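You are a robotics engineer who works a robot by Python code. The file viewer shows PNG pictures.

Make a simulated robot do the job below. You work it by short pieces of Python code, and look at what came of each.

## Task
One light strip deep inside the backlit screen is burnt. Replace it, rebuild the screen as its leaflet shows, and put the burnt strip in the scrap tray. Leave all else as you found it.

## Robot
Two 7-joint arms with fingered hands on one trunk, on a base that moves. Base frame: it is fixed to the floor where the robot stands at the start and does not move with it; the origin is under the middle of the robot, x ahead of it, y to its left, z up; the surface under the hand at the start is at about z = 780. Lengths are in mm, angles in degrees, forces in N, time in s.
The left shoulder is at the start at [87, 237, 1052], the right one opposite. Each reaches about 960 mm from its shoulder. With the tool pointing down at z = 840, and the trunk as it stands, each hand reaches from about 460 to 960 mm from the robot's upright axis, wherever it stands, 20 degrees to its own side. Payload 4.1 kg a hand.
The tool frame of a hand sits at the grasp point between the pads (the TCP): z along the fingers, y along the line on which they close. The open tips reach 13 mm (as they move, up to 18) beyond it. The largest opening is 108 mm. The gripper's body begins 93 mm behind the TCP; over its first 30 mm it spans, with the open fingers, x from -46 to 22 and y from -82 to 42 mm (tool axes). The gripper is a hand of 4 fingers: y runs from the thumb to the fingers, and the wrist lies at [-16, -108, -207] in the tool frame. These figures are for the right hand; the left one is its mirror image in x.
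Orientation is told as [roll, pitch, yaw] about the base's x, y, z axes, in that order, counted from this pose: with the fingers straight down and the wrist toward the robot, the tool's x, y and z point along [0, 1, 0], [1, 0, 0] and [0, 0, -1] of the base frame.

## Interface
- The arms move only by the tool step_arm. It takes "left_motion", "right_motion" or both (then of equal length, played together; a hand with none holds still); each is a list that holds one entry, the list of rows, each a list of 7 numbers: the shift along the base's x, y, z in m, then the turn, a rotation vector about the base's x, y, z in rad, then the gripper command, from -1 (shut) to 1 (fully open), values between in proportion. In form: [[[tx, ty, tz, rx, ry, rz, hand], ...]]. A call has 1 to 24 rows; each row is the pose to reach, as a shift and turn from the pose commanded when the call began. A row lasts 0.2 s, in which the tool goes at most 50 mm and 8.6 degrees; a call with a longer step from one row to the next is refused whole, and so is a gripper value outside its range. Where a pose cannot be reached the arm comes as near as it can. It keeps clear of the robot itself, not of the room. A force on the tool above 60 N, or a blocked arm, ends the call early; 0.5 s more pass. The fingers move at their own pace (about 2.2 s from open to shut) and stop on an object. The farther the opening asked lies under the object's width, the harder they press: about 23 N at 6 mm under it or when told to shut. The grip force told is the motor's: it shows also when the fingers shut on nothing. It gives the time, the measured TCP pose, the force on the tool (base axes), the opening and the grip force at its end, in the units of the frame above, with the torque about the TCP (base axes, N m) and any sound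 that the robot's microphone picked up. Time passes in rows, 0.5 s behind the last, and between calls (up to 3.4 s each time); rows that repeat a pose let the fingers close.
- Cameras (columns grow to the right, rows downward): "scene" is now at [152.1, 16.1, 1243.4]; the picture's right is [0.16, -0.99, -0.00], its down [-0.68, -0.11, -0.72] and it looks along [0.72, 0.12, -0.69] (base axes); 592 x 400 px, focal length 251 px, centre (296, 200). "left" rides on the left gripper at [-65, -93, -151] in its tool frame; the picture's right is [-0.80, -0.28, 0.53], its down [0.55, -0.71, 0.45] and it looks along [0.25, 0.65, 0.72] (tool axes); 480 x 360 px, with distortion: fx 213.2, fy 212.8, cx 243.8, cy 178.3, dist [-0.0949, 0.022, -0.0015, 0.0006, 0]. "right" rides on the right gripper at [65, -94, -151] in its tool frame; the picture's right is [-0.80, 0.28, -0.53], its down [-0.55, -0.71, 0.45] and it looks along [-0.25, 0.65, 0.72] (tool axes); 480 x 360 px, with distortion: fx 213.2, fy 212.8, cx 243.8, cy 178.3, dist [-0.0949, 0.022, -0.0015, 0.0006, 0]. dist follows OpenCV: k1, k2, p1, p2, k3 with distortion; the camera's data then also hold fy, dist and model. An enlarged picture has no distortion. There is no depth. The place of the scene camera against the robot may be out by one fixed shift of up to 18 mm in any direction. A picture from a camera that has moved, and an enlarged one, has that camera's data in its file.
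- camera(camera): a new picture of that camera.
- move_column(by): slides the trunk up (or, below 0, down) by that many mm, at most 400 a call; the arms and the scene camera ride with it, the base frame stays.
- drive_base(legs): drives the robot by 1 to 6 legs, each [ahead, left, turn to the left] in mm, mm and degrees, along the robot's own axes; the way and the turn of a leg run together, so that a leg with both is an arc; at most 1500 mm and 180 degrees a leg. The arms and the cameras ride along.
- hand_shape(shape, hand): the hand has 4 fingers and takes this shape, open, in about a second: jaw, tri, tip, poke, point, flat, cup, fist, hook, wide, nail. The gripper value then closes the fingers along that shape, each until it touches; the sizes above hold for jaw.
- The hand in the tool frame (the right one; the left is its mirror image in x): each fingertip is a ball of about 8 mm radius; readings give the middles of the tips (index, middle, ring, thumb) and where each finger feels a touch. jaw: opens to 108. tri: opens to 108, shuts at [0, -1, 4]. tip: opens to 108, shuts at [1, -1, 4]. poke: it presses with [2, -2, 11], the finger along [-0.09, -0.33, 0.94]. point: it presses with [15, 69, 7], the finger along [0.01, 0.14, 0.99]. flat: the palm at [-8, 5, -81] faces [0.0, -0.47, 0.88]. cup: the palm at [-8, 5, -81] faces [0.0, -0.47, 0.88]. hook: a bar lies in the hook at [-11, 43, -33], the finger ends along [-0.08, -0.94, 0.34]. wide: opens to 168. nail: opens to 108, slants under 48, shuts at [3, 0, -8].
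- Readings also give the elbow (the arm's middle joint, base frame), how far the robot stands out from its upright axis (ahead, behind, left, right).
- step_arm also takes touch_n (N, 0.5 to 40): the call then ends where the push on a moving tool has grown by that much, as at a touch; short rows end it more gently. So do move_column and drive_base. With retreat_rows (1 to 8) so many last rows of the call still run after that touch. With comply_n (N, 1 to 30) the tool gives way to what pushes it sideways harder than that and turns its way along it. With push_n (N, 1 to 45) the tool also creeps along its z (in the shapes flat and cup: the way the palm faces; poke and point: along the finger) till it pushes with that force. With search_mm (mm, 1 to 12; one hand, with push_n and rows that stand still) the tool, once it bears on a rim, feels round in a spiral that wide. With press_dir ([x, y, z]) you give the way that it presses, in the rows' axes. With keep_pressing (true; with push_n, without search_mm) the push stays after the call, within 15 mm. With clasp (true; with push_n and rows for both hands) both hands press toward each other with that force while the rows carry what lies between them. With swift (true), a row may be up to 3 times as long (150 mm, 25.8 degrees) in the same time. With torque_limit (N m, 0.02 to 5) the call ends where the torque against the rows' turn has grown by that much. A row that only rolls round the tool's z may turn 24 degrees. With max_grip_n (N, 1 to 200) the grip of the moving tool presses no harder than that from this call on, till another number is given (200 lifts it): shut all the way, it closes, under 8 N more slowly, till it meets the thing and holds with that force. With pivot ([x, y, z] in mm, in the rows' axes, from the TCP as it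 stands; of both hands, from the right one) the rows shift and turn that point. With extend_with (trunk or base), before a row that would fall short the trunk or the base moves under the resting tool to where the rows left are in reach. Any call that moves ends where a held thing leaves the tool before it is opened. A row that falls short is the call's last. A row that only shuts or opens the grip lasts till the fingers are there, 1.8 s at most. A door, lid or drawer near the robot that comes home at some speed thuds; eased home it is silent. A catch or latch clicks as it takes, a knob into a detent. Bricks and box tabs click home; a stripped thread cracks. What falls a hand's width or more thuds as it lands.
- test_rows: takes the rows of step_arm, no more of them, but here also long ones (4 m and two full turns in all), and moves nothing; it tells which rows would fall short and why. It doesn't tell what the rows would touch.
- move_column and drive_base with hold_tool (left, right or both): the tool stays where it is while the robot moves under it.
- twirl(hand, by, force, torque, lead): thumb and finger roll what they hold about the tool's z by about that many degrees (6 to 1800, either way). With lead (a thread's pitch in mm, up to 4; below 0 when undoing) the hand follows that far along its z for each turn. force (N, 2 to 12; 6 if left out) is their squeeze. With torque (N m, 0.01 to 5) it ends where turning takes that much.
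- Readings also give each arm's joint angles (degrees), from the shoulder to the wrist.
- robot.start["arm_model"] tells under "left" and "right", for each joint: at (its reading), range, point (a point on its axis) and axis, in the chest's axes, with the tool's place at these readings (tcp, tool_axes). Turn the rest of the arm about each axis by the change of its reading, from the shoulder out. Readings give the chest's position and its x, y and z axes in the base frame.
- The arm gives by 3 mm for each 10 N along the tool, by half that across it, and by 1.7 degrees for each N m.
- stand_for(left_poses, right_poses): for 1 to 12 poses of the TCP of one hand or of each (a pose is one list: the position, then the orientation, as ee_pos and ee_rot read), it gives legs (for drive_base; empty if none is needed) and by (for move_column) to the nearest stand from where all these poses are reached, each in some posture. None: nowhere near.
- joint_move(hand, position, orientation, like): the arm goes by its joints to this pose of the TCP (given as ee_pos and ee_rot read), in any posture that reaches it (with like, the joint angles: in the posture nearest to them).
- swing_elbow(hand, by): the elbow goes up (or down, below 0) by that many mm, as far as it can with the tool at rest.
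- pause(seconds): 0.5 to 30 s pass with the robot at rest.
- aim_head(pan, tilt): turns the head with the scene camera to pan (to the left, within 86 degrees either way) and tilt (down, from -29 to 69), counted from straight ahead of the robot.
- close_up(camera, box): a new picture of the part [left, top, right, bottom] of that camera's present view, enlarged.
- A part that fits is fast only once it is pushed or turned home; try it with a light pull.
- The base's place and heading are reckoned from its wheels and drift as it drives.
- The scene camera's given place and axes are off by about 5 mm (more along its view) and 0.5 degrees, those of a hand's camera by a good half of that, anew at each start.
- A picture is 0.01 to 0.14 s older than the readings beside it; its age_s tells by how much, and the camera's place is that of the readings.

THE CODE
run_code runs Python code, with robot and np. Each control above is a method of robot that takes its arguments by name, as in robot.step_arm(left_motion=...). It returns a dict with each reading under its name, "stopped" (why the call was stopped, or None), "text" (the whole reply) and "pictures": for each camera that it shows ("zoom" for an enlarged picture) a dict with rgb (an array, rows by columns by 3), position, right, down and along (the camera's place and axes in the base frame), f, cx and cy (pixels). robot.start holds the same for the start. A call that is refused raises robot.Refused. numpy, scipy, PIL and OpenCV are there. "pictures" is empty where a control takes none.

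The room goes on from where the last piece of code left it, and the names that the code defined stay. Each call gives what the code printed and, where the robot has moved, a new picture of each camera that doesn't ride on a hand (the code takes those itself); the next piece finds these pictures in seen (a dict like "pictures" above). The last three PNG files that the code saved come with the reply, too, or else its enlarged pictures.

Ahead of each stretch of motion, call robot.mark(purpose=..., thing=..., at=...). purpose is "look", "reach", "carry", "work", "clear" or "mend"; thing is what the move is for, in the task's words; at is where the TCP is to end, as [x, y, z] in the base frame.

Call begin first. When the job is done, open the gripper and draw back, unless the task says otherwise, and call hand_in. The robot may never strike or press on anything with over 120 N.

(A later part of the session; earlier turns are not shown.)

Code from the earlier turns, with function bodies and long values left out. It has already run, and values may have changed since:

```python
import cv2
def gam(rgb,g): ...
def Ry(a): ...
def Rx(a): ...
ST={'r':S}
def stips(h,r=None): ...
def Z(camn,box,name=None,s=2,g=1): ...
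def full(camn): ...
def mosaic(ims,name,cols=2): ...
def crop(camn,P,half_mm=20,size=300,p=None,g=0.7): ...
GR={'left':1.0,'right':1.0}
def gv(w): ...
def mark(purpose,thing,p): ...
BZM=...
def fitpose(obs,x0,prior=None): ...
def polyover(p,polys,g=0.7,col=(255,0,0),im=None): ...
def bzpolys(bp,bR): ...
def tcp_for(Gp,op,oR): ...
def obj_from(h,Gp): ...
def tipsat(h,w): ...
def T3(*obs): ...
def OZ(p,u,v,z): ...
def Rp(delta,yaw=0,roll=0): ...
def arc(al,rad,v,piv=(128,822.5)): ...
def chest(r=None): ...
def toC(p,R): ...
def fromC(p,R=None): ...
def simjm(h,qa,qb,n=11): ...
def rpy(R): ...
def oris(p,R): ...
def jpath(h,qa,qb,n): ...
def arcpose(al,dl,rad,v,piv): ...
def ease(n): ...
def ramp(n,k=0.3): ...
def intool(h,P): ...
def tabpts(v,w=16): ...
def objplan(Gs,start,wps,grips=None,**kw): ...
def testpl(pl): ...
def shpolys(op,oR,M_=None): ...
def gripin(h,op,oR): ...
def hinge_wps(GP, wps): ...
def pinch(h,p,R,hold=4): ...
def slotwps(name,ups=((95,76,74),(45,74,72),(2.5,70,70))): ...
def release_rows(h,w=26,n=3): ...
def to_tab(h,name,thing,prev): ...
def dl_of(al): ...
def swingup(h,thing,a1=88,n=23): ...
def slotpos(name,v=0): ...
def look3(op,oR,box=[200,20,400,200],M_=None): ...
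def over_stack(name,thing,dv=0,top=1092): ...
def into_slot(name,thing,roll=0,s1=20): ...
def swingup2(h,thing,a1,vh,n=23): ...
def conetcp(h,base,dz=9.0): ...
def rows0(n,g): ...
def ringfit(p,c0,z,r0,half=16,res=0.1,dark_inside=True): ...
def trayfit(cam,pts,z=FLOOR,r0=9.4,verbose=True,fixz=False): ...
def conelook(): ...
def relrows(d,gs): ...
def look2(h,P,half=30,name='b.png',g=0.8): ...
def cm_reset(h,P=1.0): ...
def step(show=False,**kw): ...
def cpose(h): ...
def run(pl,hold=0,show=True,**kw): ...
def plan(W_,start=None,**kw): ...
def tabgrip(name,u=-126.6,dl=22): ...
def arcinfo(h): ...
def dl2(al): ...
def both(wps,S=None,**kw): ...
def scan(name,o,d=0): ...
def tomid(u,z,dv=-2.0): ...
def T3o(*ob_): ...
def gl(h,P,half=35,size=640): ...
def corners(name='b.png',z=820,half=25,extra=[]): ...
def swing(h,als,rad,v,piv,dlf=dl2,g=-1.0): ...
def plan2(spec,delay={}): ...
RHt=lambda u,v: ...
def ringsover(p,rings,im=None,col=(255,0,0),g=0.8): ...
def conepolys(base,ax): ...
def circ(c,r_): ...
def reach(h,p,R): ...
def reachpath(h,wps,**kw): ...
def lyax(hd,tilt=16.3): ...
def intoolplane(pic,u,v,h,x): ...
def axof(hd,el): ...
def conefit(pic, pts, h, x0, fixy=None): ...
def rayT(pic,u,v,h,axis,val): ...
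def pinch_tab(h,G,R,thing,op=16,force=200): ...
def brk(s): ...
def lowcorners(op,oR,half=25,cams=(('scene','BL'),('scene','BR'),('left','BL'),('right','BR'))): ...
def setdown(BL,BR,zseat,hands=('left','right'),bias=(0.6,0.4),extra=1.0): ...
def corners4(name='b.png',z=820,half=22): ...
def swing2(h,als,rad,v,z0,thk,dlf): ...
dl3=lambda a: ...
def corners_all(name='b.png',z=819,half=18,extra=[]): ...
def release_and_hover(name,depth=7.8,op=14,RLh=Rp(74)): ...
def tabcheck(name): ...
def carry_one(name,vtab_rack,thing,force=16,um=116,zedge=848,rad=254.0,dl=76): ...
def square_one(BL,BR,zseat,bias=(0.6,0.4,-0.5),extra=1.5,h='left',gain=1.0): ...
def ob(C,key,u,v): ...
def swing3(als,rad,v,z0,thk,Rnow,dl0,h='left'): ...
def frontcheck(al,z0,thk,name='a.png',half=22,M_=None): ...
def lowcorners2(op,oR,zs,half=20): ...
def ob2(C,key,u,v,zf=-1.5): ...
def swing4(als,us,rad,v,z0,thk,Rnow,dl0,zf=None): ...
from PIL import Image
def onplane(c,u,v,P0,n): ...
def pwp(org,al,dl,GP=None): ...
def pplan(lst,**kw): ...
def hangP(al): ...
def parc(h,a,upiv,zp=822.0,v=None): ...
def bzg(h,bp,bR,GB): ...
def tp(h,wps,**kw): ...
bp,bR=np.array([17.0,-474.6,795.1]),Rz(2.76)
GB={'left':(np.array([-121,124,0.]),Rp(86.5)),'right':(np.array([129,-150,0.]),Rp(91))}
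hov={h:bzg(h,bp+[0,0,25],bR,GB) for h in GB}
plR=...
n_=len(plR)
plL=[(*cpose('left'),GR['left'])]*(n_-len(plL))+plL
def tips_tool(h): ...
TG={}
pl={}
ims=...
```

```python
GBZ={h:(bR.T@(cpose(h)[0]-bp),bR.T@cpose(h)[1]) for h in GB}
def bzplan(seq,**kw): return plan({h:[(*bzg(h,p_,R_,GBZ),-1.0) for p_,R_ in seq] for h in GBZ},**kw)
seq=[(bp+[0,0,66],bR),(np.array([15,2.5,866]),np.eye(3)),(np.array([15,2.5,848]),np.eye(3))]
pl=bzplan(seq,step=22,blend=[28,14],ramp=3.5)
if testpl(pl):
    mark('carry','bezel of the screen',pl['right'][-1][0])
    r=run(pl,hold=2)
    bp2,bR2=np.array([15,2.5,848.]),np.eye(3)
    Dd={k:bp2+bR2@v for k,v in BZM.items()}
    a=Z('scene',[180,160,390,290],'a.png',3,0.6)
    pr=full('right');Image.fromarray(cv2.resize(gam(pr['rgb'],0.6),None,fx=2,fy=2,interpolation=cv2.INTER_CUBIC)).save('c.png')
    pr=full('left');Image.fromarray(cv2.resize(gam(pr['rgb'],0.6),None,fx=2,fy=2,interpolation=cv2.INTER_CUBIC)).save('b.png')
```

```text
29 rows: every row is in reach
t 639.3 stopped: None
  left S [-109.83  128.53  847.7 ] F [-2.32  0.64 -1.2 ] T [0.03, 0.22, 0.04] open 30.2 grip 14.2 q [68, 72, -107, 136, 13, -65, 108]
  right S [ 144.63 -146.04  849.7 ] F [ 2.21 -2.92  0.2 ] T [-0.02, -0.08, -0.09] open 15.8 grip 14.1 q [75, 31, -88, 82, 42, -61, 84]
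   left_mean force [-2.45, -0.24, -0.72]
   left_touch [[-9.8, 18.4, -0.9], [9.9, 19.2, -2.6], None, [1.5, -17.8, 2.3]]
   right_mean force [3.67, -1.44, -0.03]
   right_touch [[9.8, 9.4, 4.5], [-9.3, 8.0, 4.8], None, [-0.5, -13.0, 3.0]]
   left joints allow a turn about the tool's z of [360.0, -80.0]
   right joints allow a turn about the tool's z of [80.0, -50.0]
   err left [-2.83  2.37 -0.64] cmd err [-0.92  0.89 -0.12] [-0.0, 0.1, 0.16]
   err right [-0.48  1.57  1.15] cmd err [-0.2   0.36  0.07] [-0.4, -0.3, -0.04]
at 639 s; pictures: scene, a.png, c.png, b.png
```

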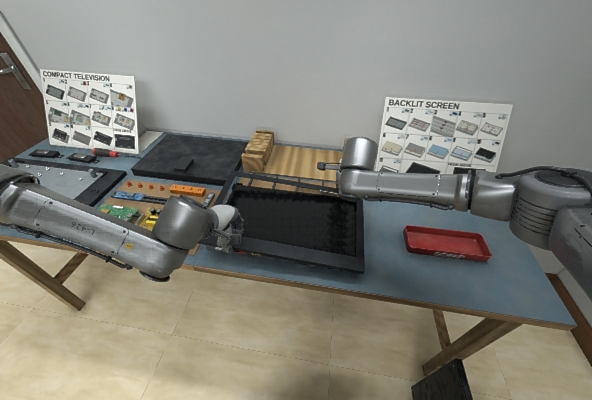

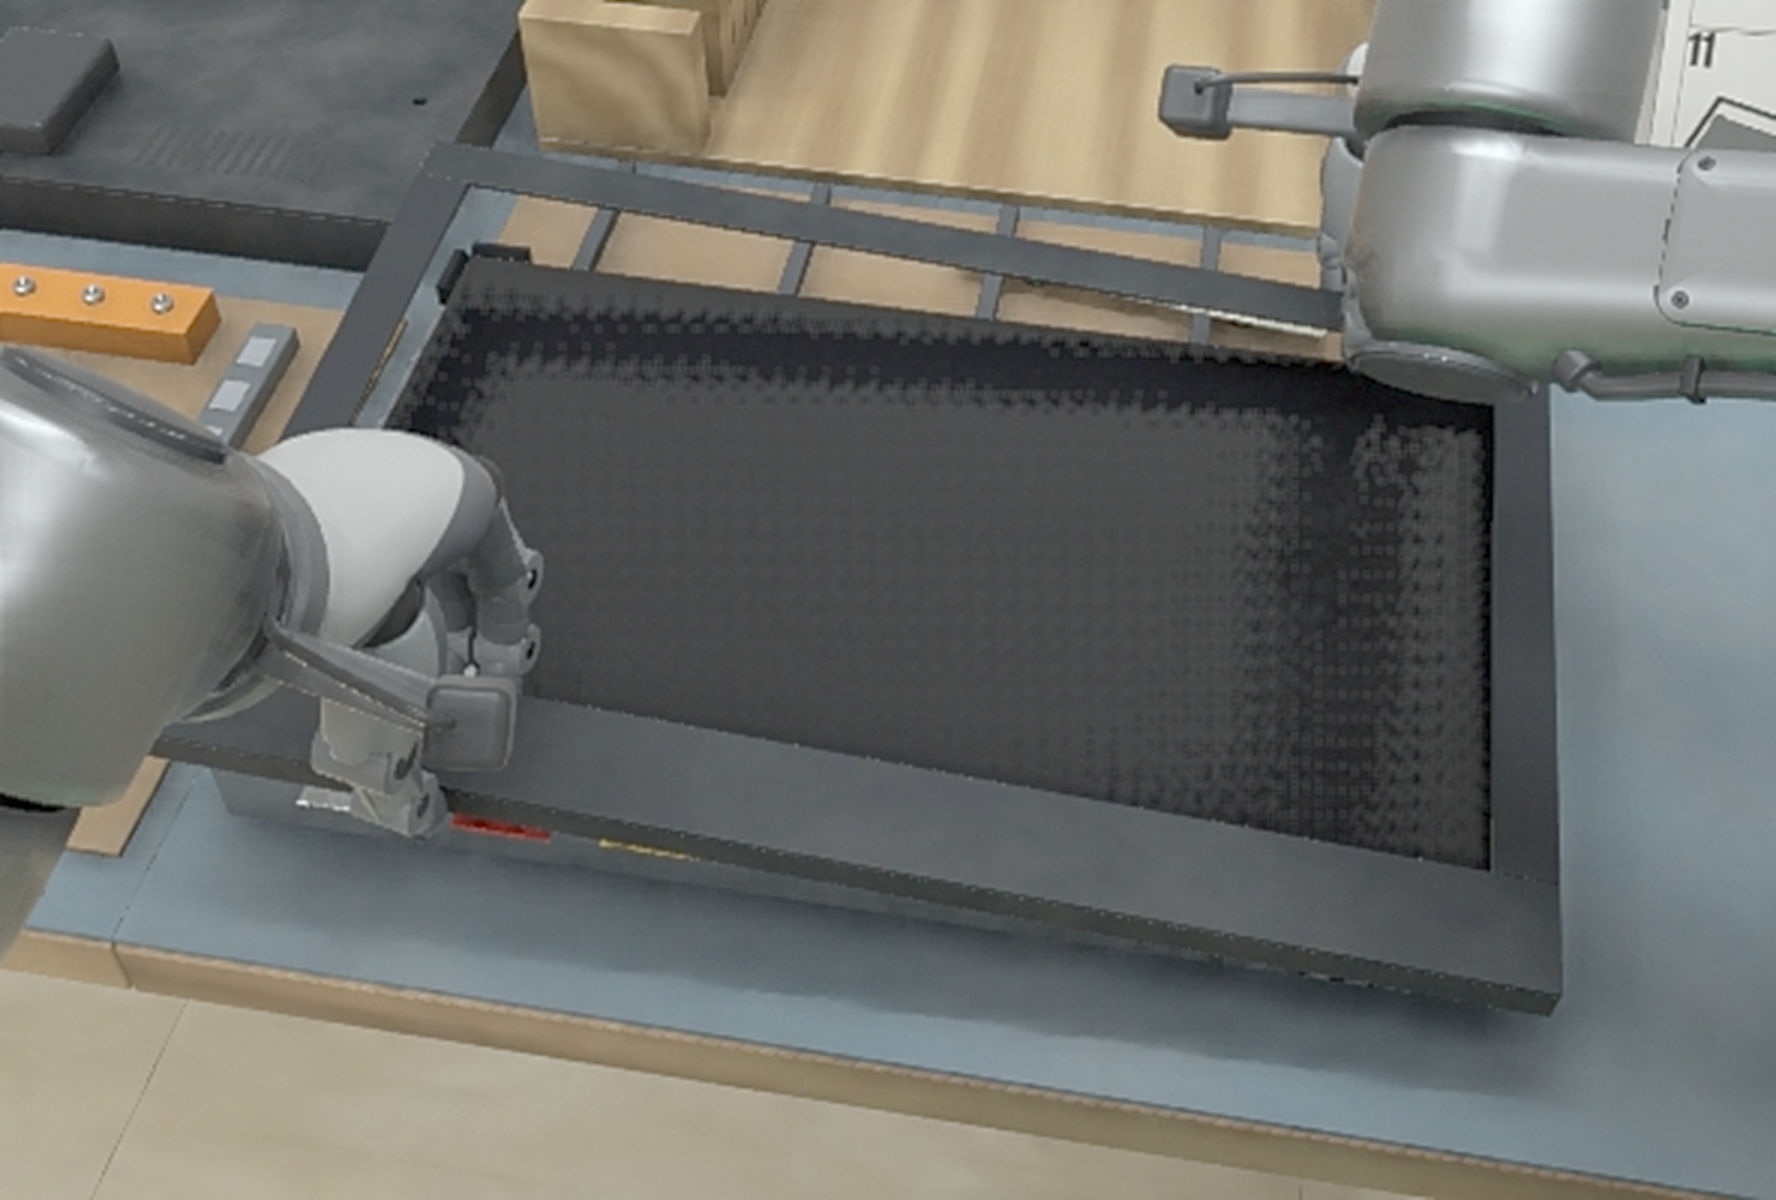

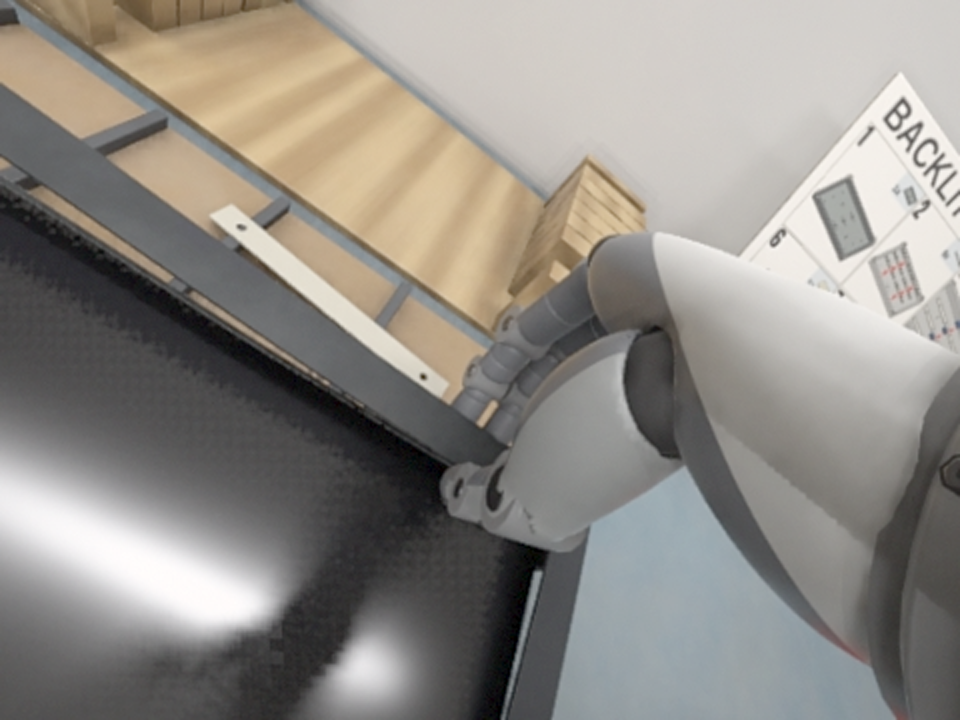

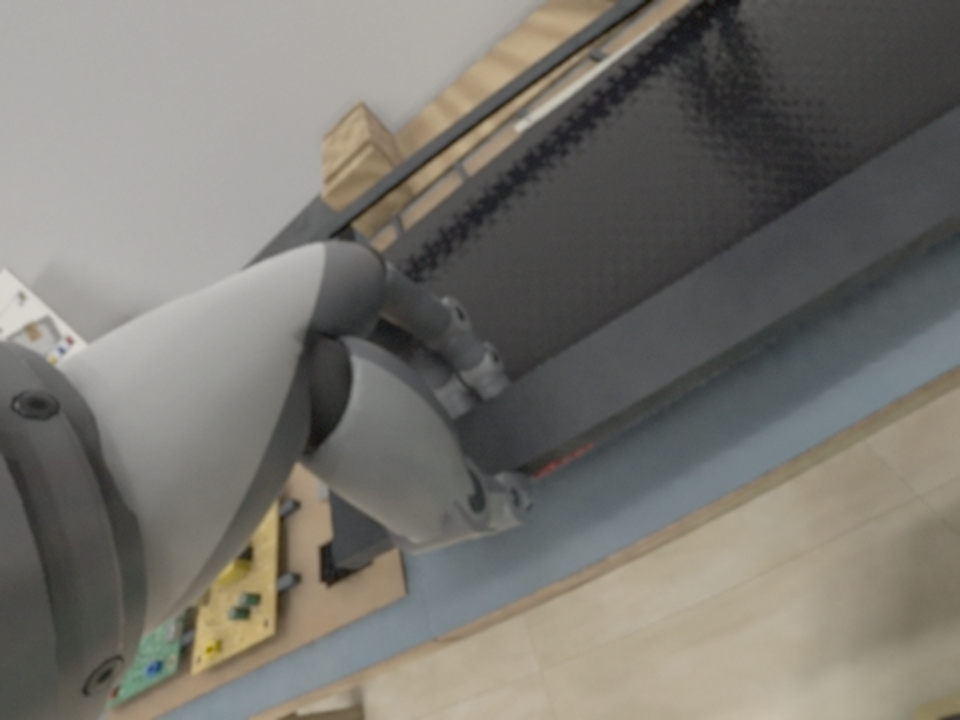

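```python
obsB=[(BZM['bez_FL'],a,436,142),(BZM['bez_FLin'],a,469,185),(BZM['bez_NR'],a,1562,994),(BZM['bez_NRlow'],a,1552,1018),(BZM['bez_NRin'],a,1490,872),(BZM['seamNR'],a,1558,883)]
bp2,bR2=fitpose(obsB,[15,2.5,848,3,-5,0],prior=np.array([0,0,2,0,0,0]))
Dd={k:bp2+bR2@v for k,v in BZM.items()}
for k in Dd: print(k,Dd[k])
for h in GB: print(h,(stips(h)[[0,1,3]]-bp2)@bR2)
Image.fromarray(polyover(a,bzpolys(bp2,bR2),0.6)).save('a.png')
ims=[];C={}
for i,(cam,P,hf) in enumerate((('scene',Dd['bez_FL']+[-10,-10,0],25),('scene',Dd['bez_NR']+[15,10,-5],30),('scene',(140,207,823),22),('left',Dd['bez_NL'],25),('right',(60,-205,835),30),('scene',(-104,215,800),30))):
    o=crop(cam,np.array(P,float),hf,520)
    if o is None: ims.append(np.zeros((520,520,3),np.uint8));continue
    o['off']=((i%3)*520,(i//3)*520);C[i]=o;im=polyover(o,bzpolys(bp2,bR2),0.55);ims.append(polyover(o,shpolys(np.array([144,2.9,823.6]),np.eye(3)),col=(0,255,0),im=im))
mosaic(ims,'b.png',3)
```

```text
fit [14.74, 2.75, 848.29, 3.69, -4.47, 0.2] res [0.2, -0.2, -0.3, 0.8, -0.4, 0.3, -3.8, -2.1, 3.4, 0.5, 1.0, 1.1, -0.0, 0.0, 0.6, 0.0, 0.0, 0.0]
bez_NR [-122.86 -215.45  823.48]
bez_NL [-125.53  220.68  851.45]
bez_FR [ 154.98 -215.2   845.19]
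bez_FL [152.36 220.95 873.22]
bez_NRin [ -86.38 -195.28  827.63]
bez_NLin [-88.54 200.87 853.11]
bez_FRin [ 134.23 -195.12  844.85]
bez_FLin [131.44 200.86 870.29]
bez_NRlow [-122.11 -214.29  809.67]
seamR [ 134.09 -215.18  843.52]
seamNR [ -86.23 -215.4   826.29]
seamNL [-88.86 220.69 854.31]
left [[-102.48  117.16   -4.15]
 [-104.09  135.47   -4.56]
 [-147.15  126.56    1.03]]
right [[ 143.09 -139.22   -5.26]
 [ 143.21 -157.82   -4.57]
 [ 110.69 -150.06   -0.9 ]]
at 639 s; pictures: a.png, b.png
```

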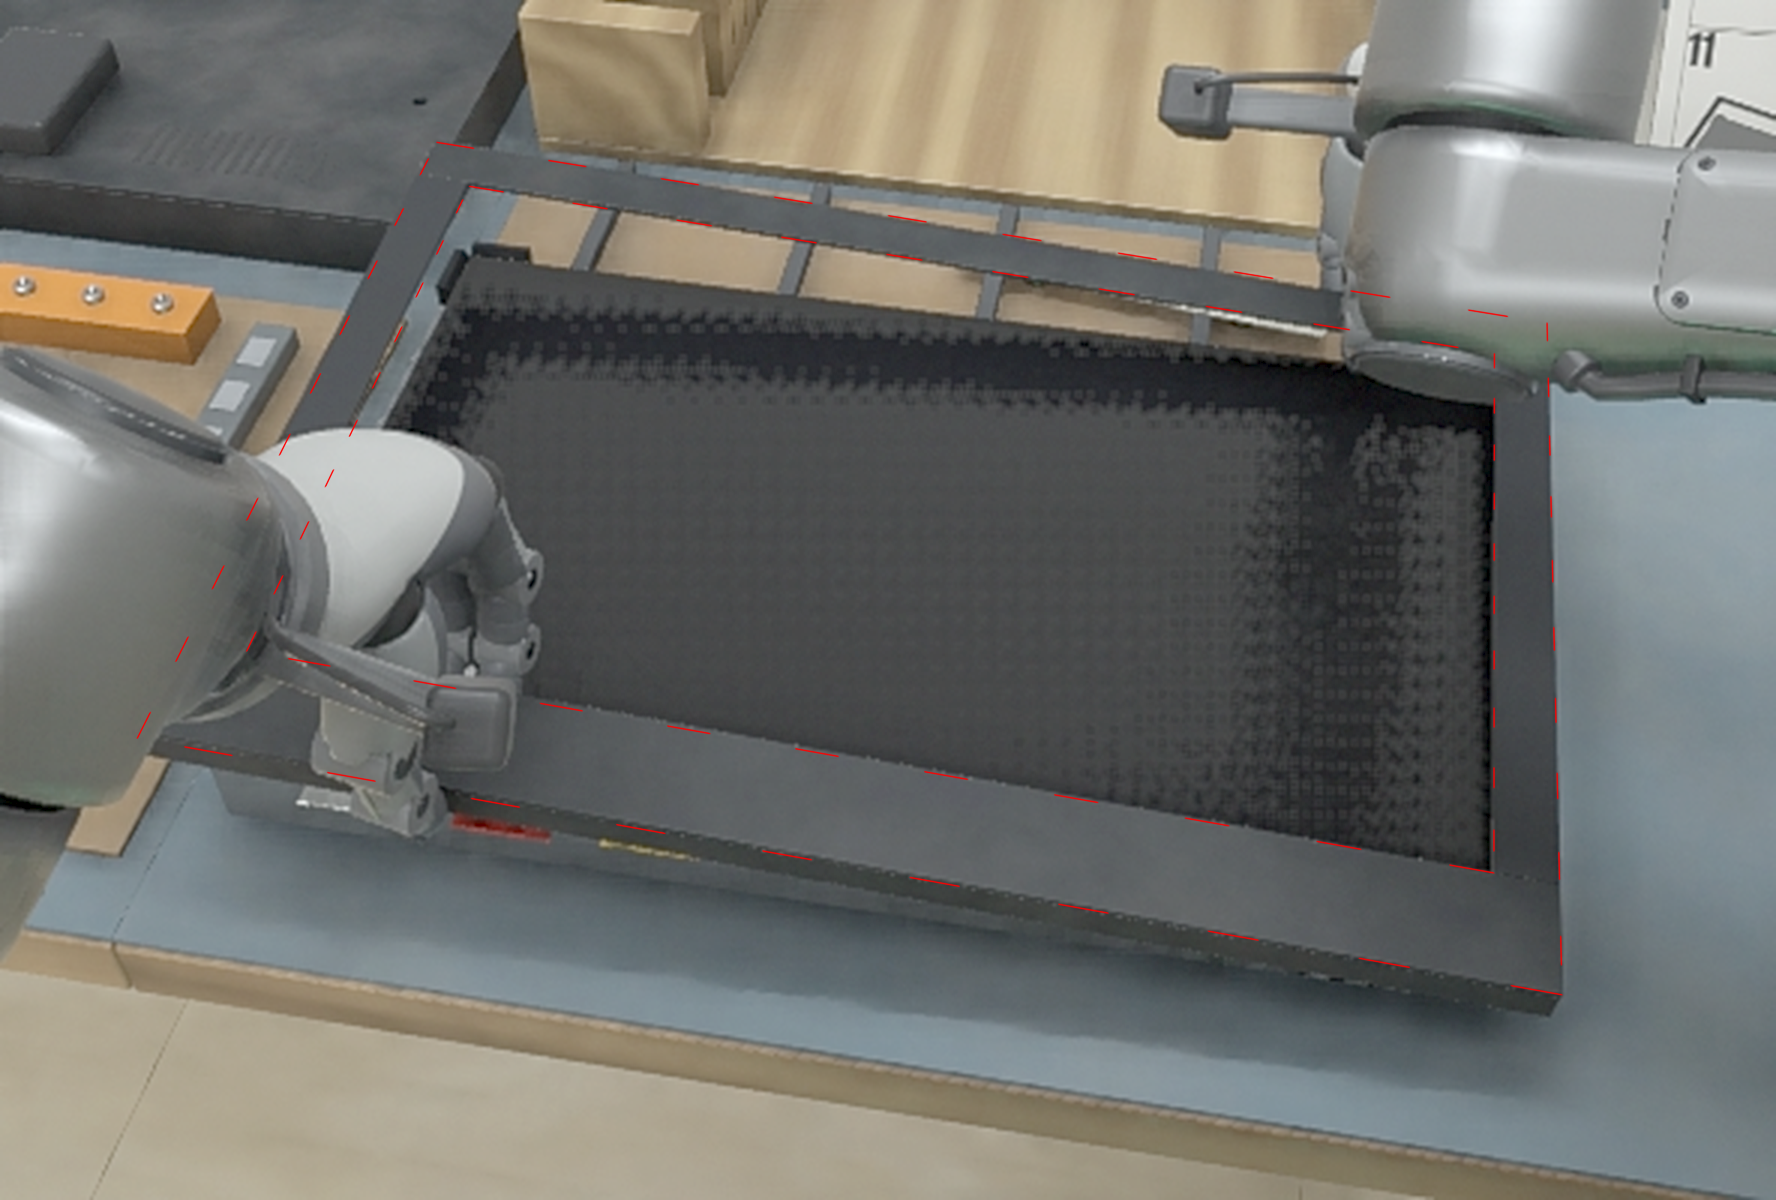

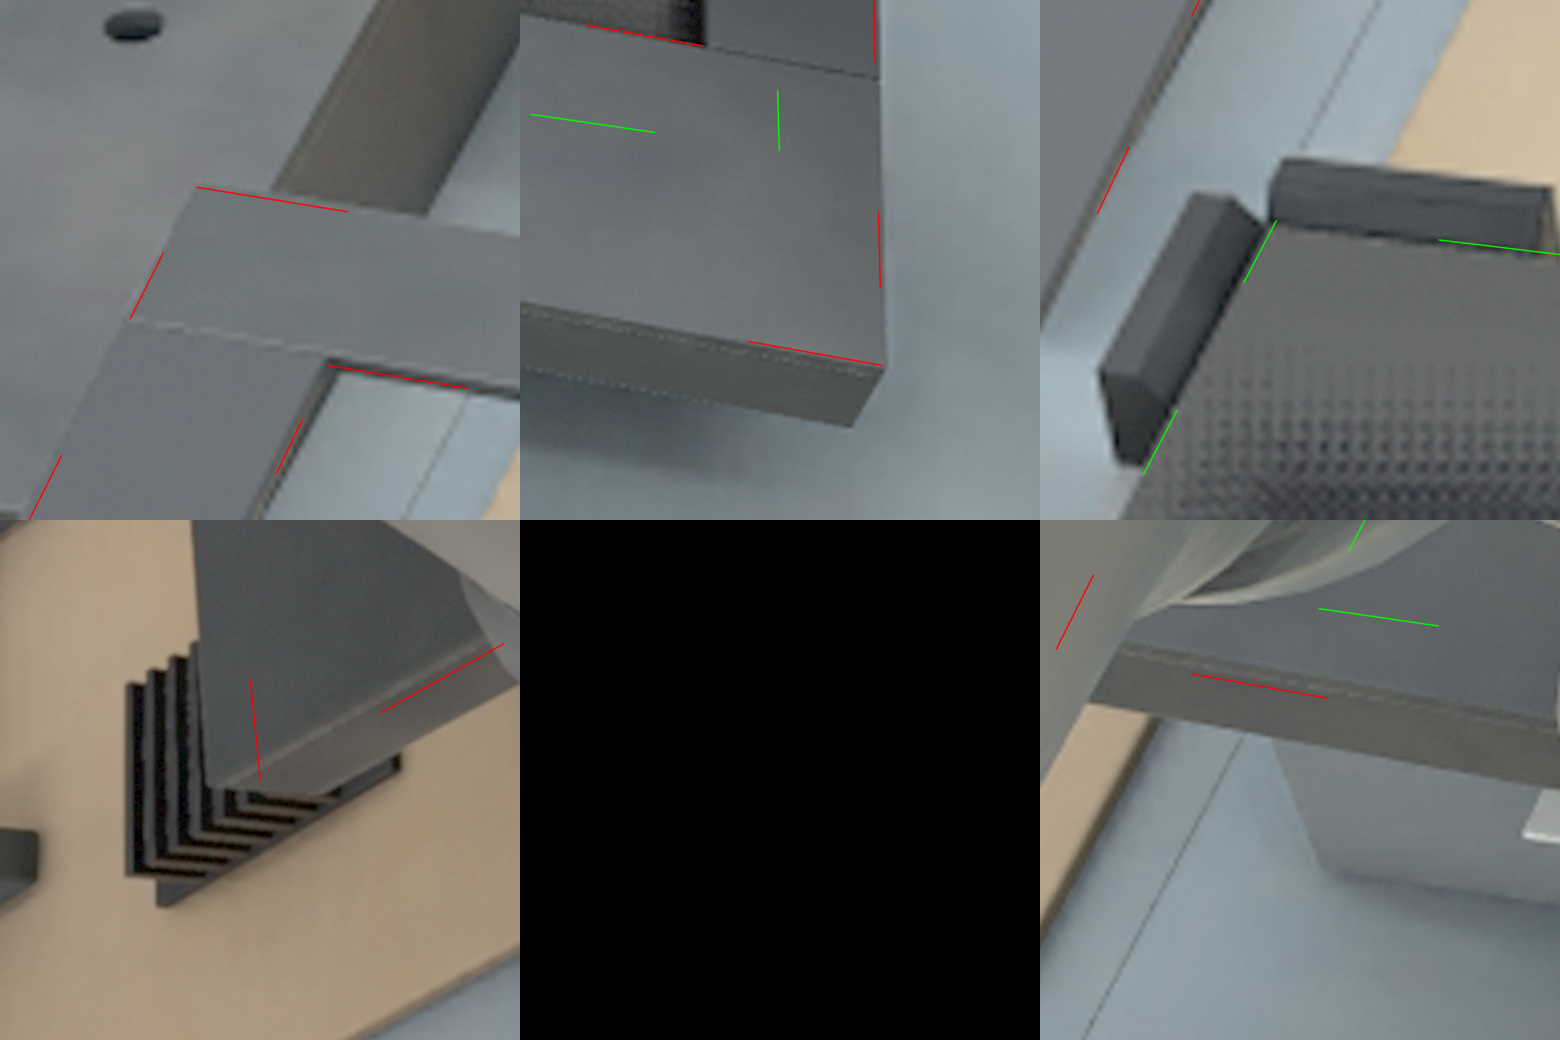

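```python
def O(k,c,u,v): return (BZM[k] if isinstance(k,str) else np.array(k,float),c,u-c['off'][0],v-c['off'][1])
obsB=[O('bez_FL',C[0],196,187),O('bez_FLin',C[0],329,357),O('bez_NR',C[1],886,369),O('bez_NRlow',C[1],852,428),O('bez_NRin',C[1],706,45),O('seamNR',C[1],880,77),O('bez_NL',C[3],211,787)]
bp2,bR2=fitpose(obsB,[15,2.5,848,3,-5,0])
Dd={k:bp2+bR2@v for k,v in BZM.items()}
for k in Dd: print(k,Dd[k])
for h in GB: print(h,(stips(h)[[0,1,3]]-bp2)@bR2)
ims=[];C2={}
for i,(cam,P,hf) in enumerate((('left',Dd['bez_NL'],25),('left',Dd['bez_FL'],25),('left',bp2+bR2@[-121,60,0],35),('right',bp2+bR2@[129,-90,0],35),('right',bp2+bR2@[90,-208,0],35),('left',bp2+bR2@[129,0,0],35))):
    o=crop(cam,np.array(P,float),hf,520)
    if o is None: ims.append(np.zeros((520,520,3),np.uint8));continue
    o['off']=((i%3)*520,(i//3)*520);C2[i]=o;im=polyover(o,bzpolys(bp2,bR2),0.55);ims.append(polyover(o,shpolys(np.array([143.4,2.5,823.6]),np.eye(3)),col=(0,255,0),im=im))
mosaic(ims,'b.png',3)
```

```text
fit [12.73, 2.71, 851.23, 3.75, -3.57, -0.07] res [2.0, -3.4, -0.8, 3.3, 0.4, -1.8, -1.3, -2.2, 0.5, 1.7, -0.2, 1.4, -0.1, 1.2]
bez_NR [-126.15 -214.89  828.35]
bez_NL [-126.57  221.22  856.87]
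bez_FR [ 151.99 -215.81  845.64]
bez_FL [151.63 220.31 874.22]
bez_NRin [ -89.53 -194.88  831.94]
bez_NLin [-89.64 201.24 857.92]
bez_FRin [ 131.33 -195.65  845.65]
bez_FLin [130.59 200.31 871.6 ]
bez_NRlow [-125.62 -213.72  814.53]
seamR [ 131.09 -215.7   844.3 ]
seamNR [ -89.48 -215.    830.57]
seamNL [-89.86 221.07 859.14]
left [[-101.19  116.47   -8.91]
 [-102.89  134.76   -9.36]
 [-145.98  125.64   -4.43]]
right [[ 145.7  -138.63   -5.95]
 [ 145.91 -157.22   -5.24]
 [ 113.3  -149.63   -2.08]]
at 639 s; pictures: b.png
```

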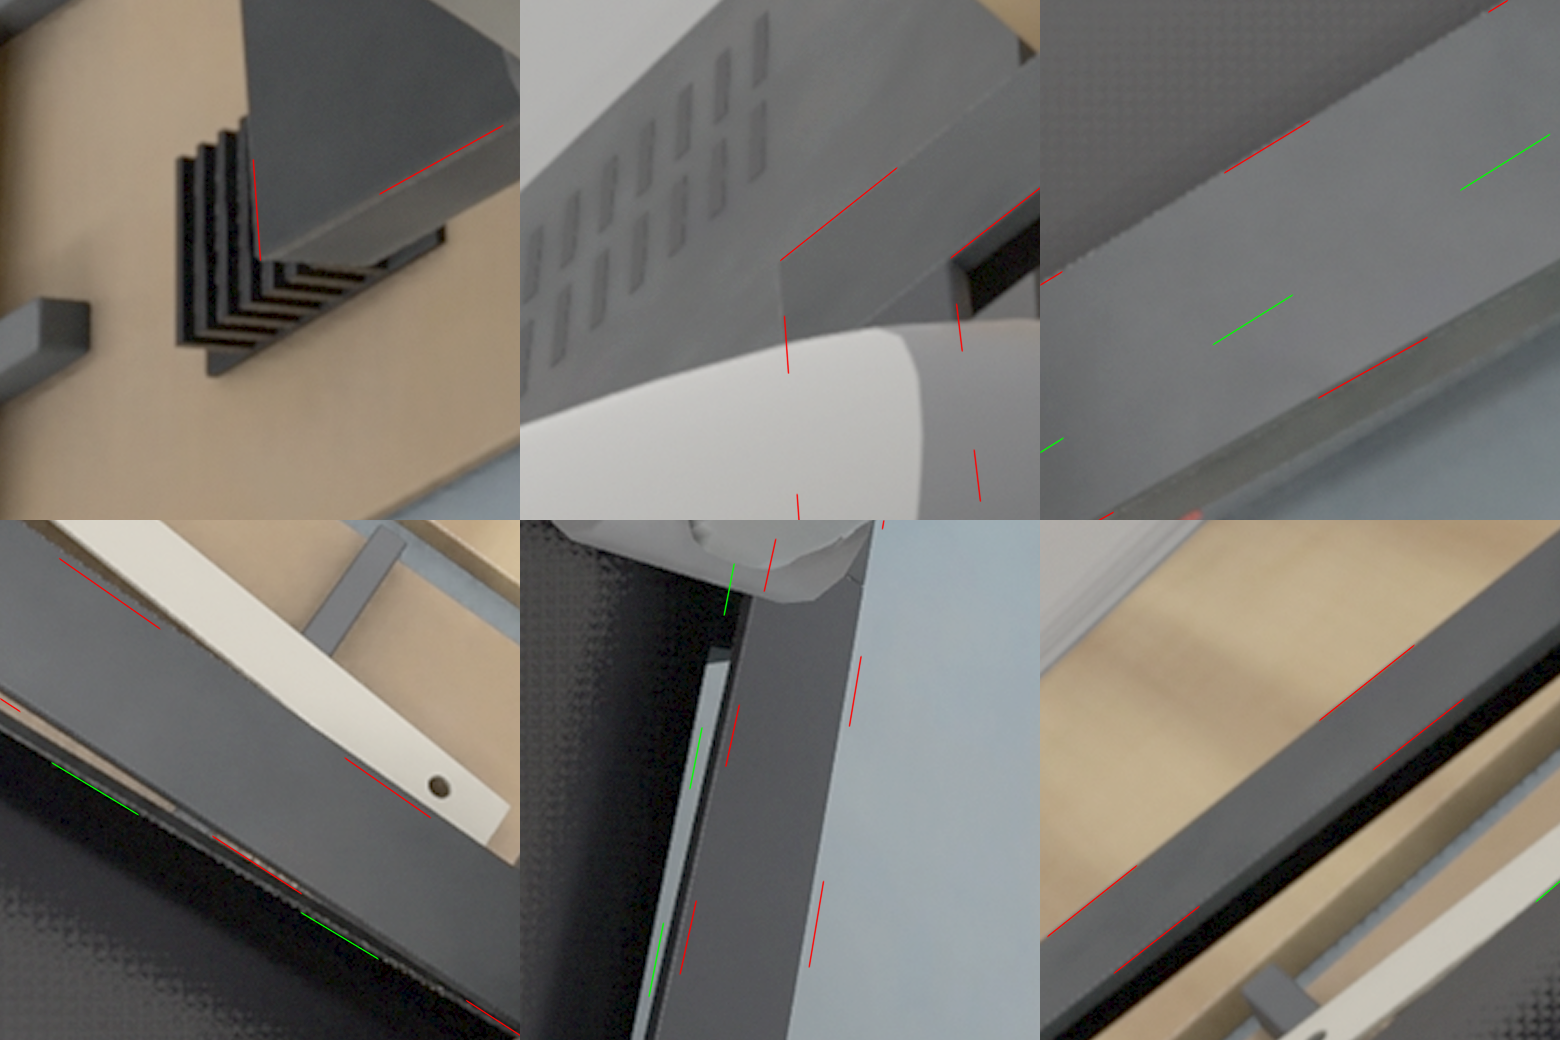

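```python
def both_rel(ds,**kw):
    S={h:cpose(h) for h in('left','right')}
    return plan({h:[(S[h][0]+np.array(d[h] if isinstance(d,dict) else d,float),S[h][1],GR[h]) for d in ds] for h in S},**kw)
pl=both_rel([(2.8,-0.3,-1.5),(2.8,-0.3,-9)],step=3,blend=1.5,ramp=1)
mark('carry','bezel of the screen',pl['right'][-1][0])
r=run(pl,hold=2,touch_n=5)
for h in GB: print(h,stips(h)[[0,1,3]])
def bzlook(bp,bR,name='b.png'):
    Dd={k:bp+bR@v for k,v in BZM.items()};ims=[];C={}
    for i,(cam,P,hf) in enumerate((('scene',Dd['bez_FL']+[-10,-10,0],25),('scene',Dd['bez_NR']+[15,10,-5],30),('left',Dd['bez_FL']+[-10,-10,0],25),('left',Dd['bez_NL'],25),('right',bp+bR@[100,-208,0],30),('right',bp+bR@[129,-90,0],30))):
        o=crop(cam,np.array(P,float),hf,520)
        if o is None: ims.append(np.zeros((520,520,3),np.uint8));continue
        o['off']=((i%3)*520,(i//3)*520);C[i]=o;ims.append(polyover(o,bzpolys(bp,bR),0.55))
    mosaic(ims,name,3);return C
bp3,bR3=np.array([15.5,2.4,842.2]),Rx(2.5)@Ry(-2.2)
C=bzlook(bp3,bR3)
```

```text
t 641.2 stopped: None
  left S [-105.24  128.1   839.1 ] F [-3.45  3.   -0.5 ] T [-0.03, 0.29, 0.04] open 31.2 grip 14.2 q [68, 71, -107, 135, 13, -64, 108]
  right S [ 147.23 -146.77  839.7 ] F [ 3.51 -3.44  0.7 ] T [-0.04, -0.05, -0.03] open 16.6 grip 14.1 q [74, 30, -88, 80, 41, -60, 84]
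   left_mean force [-4.01, 1.52, -0.66]
   left_touch [[-9.9, 18.6, -0.8], [9.2, 19.0, -1.6], None, [0.7, -18.4, 1.4]]
   right_mean force [4.45, -2.07, 0.2]
   right_touch [[10.4, 9.3, 4.2], [-8.5, 8.9, 4.2], None, [-0.6, -11.4, 2.4]]
   left joints allow a turn about the tool's z of [360.0, -80.0]
   right joints allow a turn about the tool's z of [70.0, -40.0]
   err left [-0.12  1.35 -0.12] cmd err [-0.01  0.07 -0.01] [-0.1, 0.1, 0.1]
   err right [-0.48  0.78  0.08] cmd err [-0.02  0.04  0.  ] [0.0, -0.1, 0.0]
left [[ -83.21  119.44  835.07]
 [ -84.93  137.73  835.67]
 [-128.21  128.36  837.4 ]]
right [[ 161.24 -136.44  835.32]
 [ 160.91 -154.93  836.61]
 [ 128.68 -147.57  836.38]]
at 641 s; pictures: scene, b.png
```

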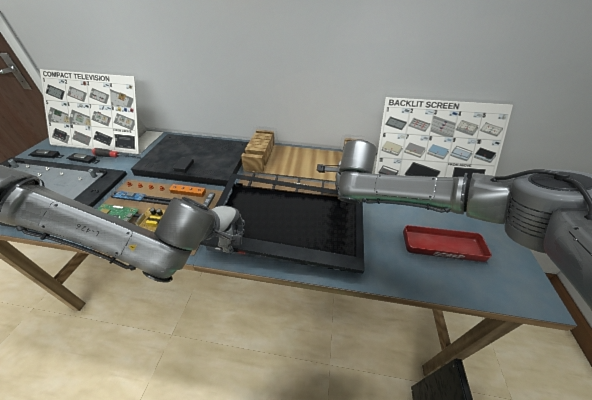

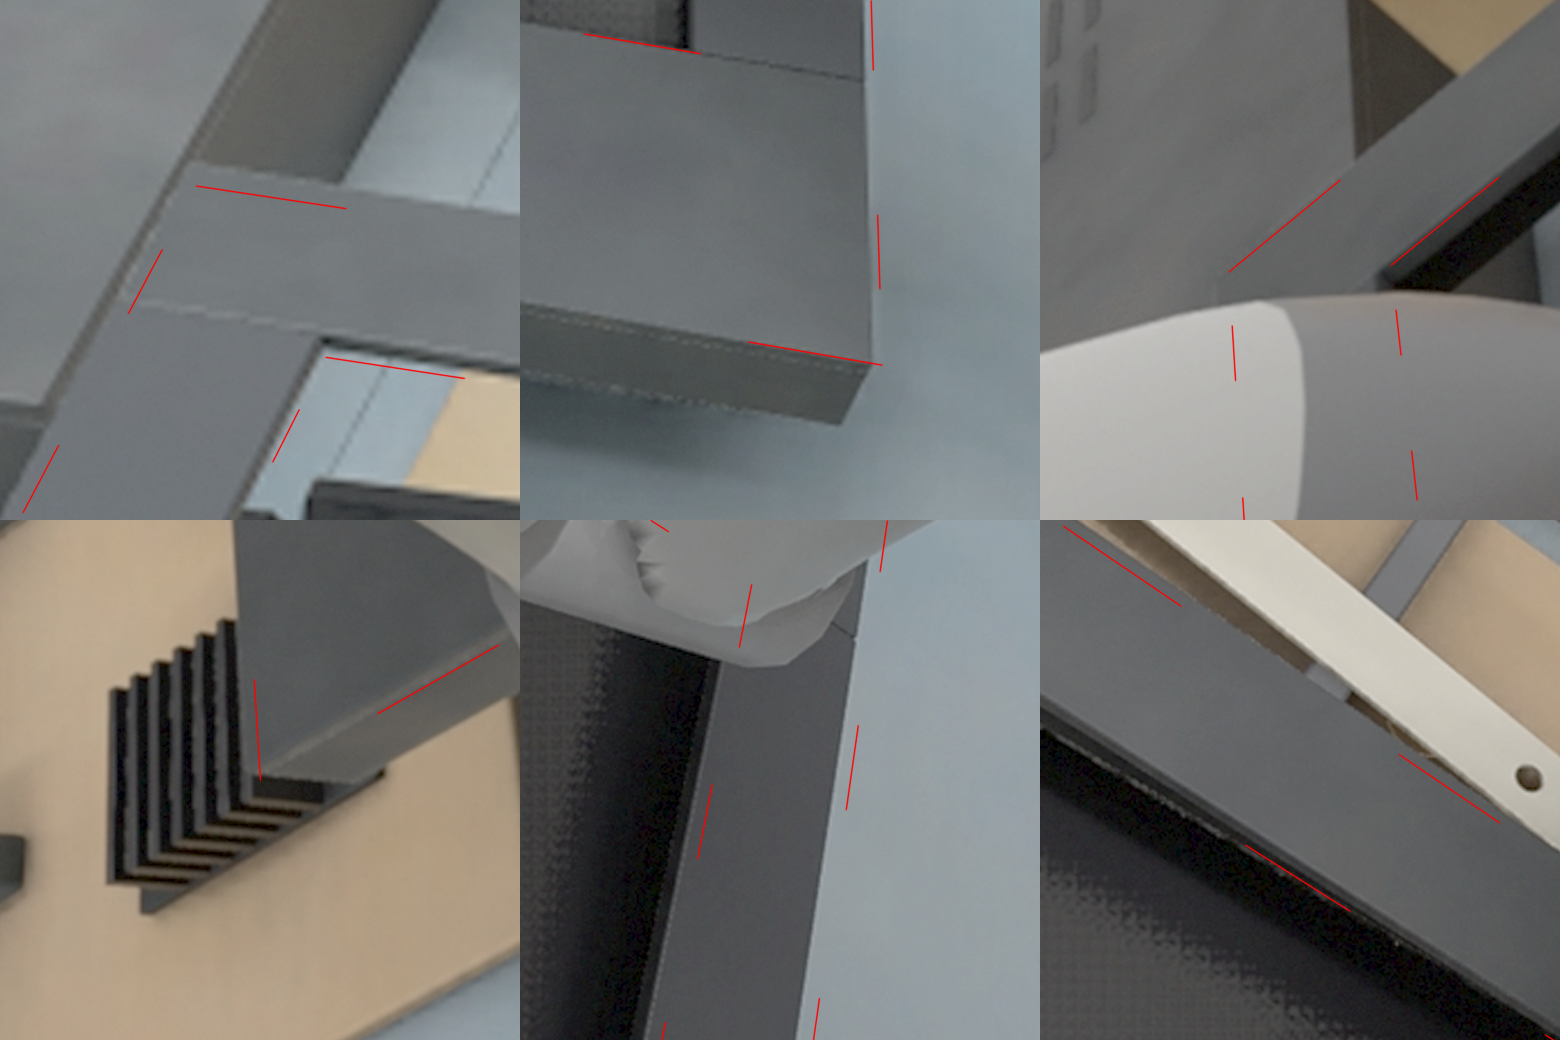

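```python
obsB=[O('bez_FL',C[0],193,163),O('bez_FLin',C[0],320,338),O('bez_NR',C[1],873,365),O('bez_NRlow',C[1],839,425),O('bez_NRin',C[1],692,50),O('seamNR',C[1],864,80),O('bez_NL',C[3],252,773),O('bez_FL',C[2],1218,280),O('bez_FLin',C[2],1382,271),O('seamR',C[4],856+13,638+4)]
bp3,bR3=fitpose(obsB,[15,2.5,842,3,-3,0])
Dd={k:bp3+bR3@v for k,v in BZM.items()}
for k in ('bez_NR','bez_NL','bez_FR','bez_FL'): print(k,Dd[k],'skirt',bp3+bR3@(BZM[k]+[0,0,-13.8]))
for h in GB: print(h,(stips(h)[[0,1,3]]-bp3)@bR3)
```

```text
fit [16.45, 3.42, 842.1, 2.53, -2.43, -0.08] res [-4.0, 10.5, -1.6, 7.3, -2.9, -5.1, -1.4, -4.1, -1.9, -1.4, -1.7, -1.9, 4.1, 0.9, -0.9, -11.5, -2.8, -8.5, -5.7, 7.1]
bez_NR [-122.85 -214.57  826.63] skirt [-122.27 -213.96  812.85]
bez_NL [-122.71  222.05  845.87] skirt [-122.13  222.66  832.09]
bez_FR [ 155.58 -215.23  838.4 ] skirt [ 156.17 -214.62  824.62]
bez_FL [155.77 221.4  857.69] skirt [156.36 222.01 843.92]
left [[-100.13  115.56   -7.92]
 [-101.87  133.85   -8.05]
 [-145.02  124.56   -4.07]]
right [[ 144.7  -139.96   -6.74]
 [ 144.45 -158.38   -4.62]
 [ 112.23 -151.04   -3.81]]
at 641 s; pictures: none, as the robot has not moved
```

```python
S={h:cpose(h) for h in GB};d=np.array([-0.5,-0.3,-2.2])
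def rw(h,dd,g): return (S[h][0]+d+np.array(dd,float),S[h][1],g)
pl={'right':[rw('right',[0,0,0],-1.0),rw('right',[0,0,0],-1.0),rw('right',[0,0,0],gv(31)),rw('right',[0,0,0],gv(31)),rw('right',[0,0,0],gv(31)),rw('right',[0,0,0],gv(31)),rw('right',[0,0,4],gv(31)),rw('right',[0,0,12],gv(31)),rw('right',[0,0,17],gv(31))],
    'left':[rw('left',[0,0,0],-1.0)]*4+[rw('left',[0,0,0],gv(46))]*2+[rw('left',[0,0,4],gv(46)),rw('left',[0,0,12],gv(46)),rw('left',[0,0,17],gv(46))]}
mark('carry','bezel of the screen',pl['right'][1][0])
r=run(pl,hold=1)
print([l for l in r['text'].split('\n') if 'sound' in l or 'heard' in l])
bp4,bR4=np.array([15.4,2.8,827.7]),np.eye(3)
C=bzlook(bp4,bR4)
```

```text
t 646.0 stopped: None
  right S [ 146.53 -146.34  855.7 ] F [ 0.42 -0.66  0.5 ] T [-0.01, 0.01, 0.0] open 32.1 grip 0.1 q [76, 31, -88, 82, 43, -61, 84]
  left S [-104.72  126.46  855.1 ] F [-0.48  0.15 -0.1 ] T [-0.01, 0.07, -0.01] open 46.1 grip 0.0 q [70, 72, -107, 137, 14, -65, 108]
   left joints allow a turn about the tool's z of [360.0, -80.0]
   right joints allow a turn about the tool's z of [80.0, -50.0]
   err right [-0.66  1.48  1.28] cmd err [-0.42  0.95  0.82] [0.3, 0.3, -0.2]
   err left [ 0.91 -0.05  1.08] cmd err [ 0.55 -0.03  0.65] [-0.1, -0.5, -0.1]
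[]
at 646 s; pictures: scene, b.png
```

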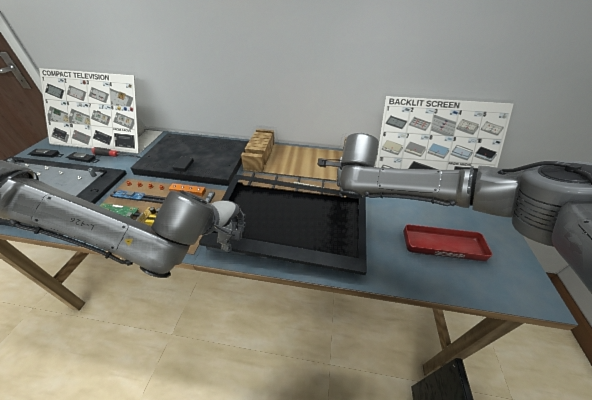

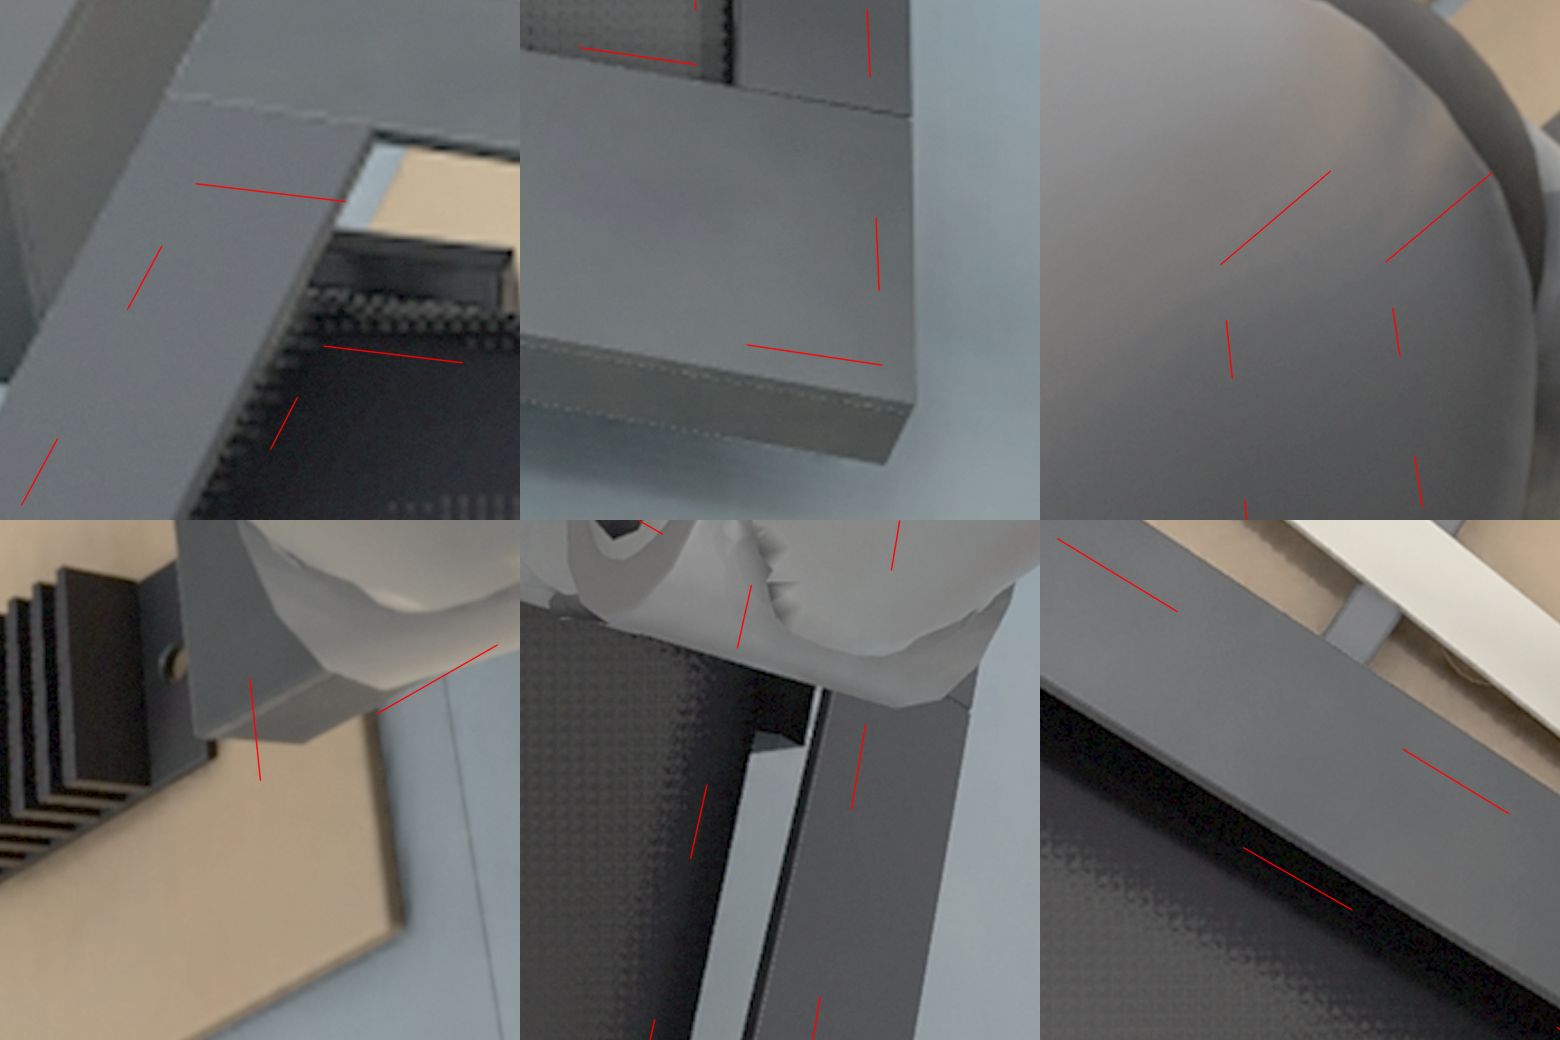

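```python
a=Z('scene',[180,160,390,290],'a.png',3,0.6);a['off']=(0,0)
obsB=[O('bez_FLin',C[0],371,128),O('bez_NR',C[1],916,402),O('bez_NRlow',C[1],886,464),O('bez_NRin',C[1],734,86),O('seamNR',C[1],911,116),O('bez_NL',C[3],194,737),O('seamR',C[4],970+13,710+4),O([118.4,218.5,0],C[0],168,95)]
bp4,bR4=fitpose(obsB,[15,2.5,835,1,-1,-2])
Dd={k:bp4+bR4@v for k,v in BZM.items()}
for k in ('bez_NR','bez_NL','bez_FR','bez_FL'): print(k,Dd[k],'skirt',bp4+bR4@(BZM[k]+[0,0,-13.8]))
for h in GB: print(h,(stips(h)[[0,1,3]]-bp4)@bR4)
print(ST['r'].get('left_touch'),ST['r'].get('right_touch'),ST['r']['left_mean force'] if 'left_mean force' in ST['r'] else None)
Image.fromarray(polyover(a,shpolys(np.array([144,2.9,823.6]),np.eye(3)),col=(0,255,0),im=polyover(a,bzpolys(bp4,bR4),0.6))).save('a.png')
pr=full('right');Image.fromarray(cv2.resize(gam(pr['rgb'],0.6),None,fx=2,fy=2,interpolation=cv2.INTER_CUBIC)).save('c.png')
pr=full('left');Image.fromarray(cv2.resize(gam(pr['rgb'],0.6),None,fx=2,fy=2,interpolation=cv2.INTER_CUBIC)).save('b.png')
```

```text
fit [14.22, -3.34, 841.14, 1.87, -3.14, -0.77] res [-2.3, 2.7, 0.8, 3.6, -1.3, 1.1, 3.9, 2.8, 0.6, 3.2, -3.9, -8.6, 6.2, -5.0, -6.1, 3.4]
bez_NR [-127.64 -219.72  826.39] skirt [-126.88 -219.27  812.61]
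bez_NL [-122.19  217.05  840.75] skirt [-121.43  217.5   826.98]
bez_FR [ 150.61 -223.74  841.58] skirt [ 151.37 -223.3   827.81]
bez_FL [156.1  213.05 856.  ] skirt [156.86 213.49 842.23]
left [[ -89.29  119.61   11.92]
 [ -89.32  137.51   11.53]
 [-151.07  130.73   13.81]]
right [[ 157.81 -131.78    6.87]
 [ 157.43 -149.61    6.37]
 [ 110.57 -142.08   10.46]]
None None None
at 646 s; pictures: a.png, c.png, b.png
```

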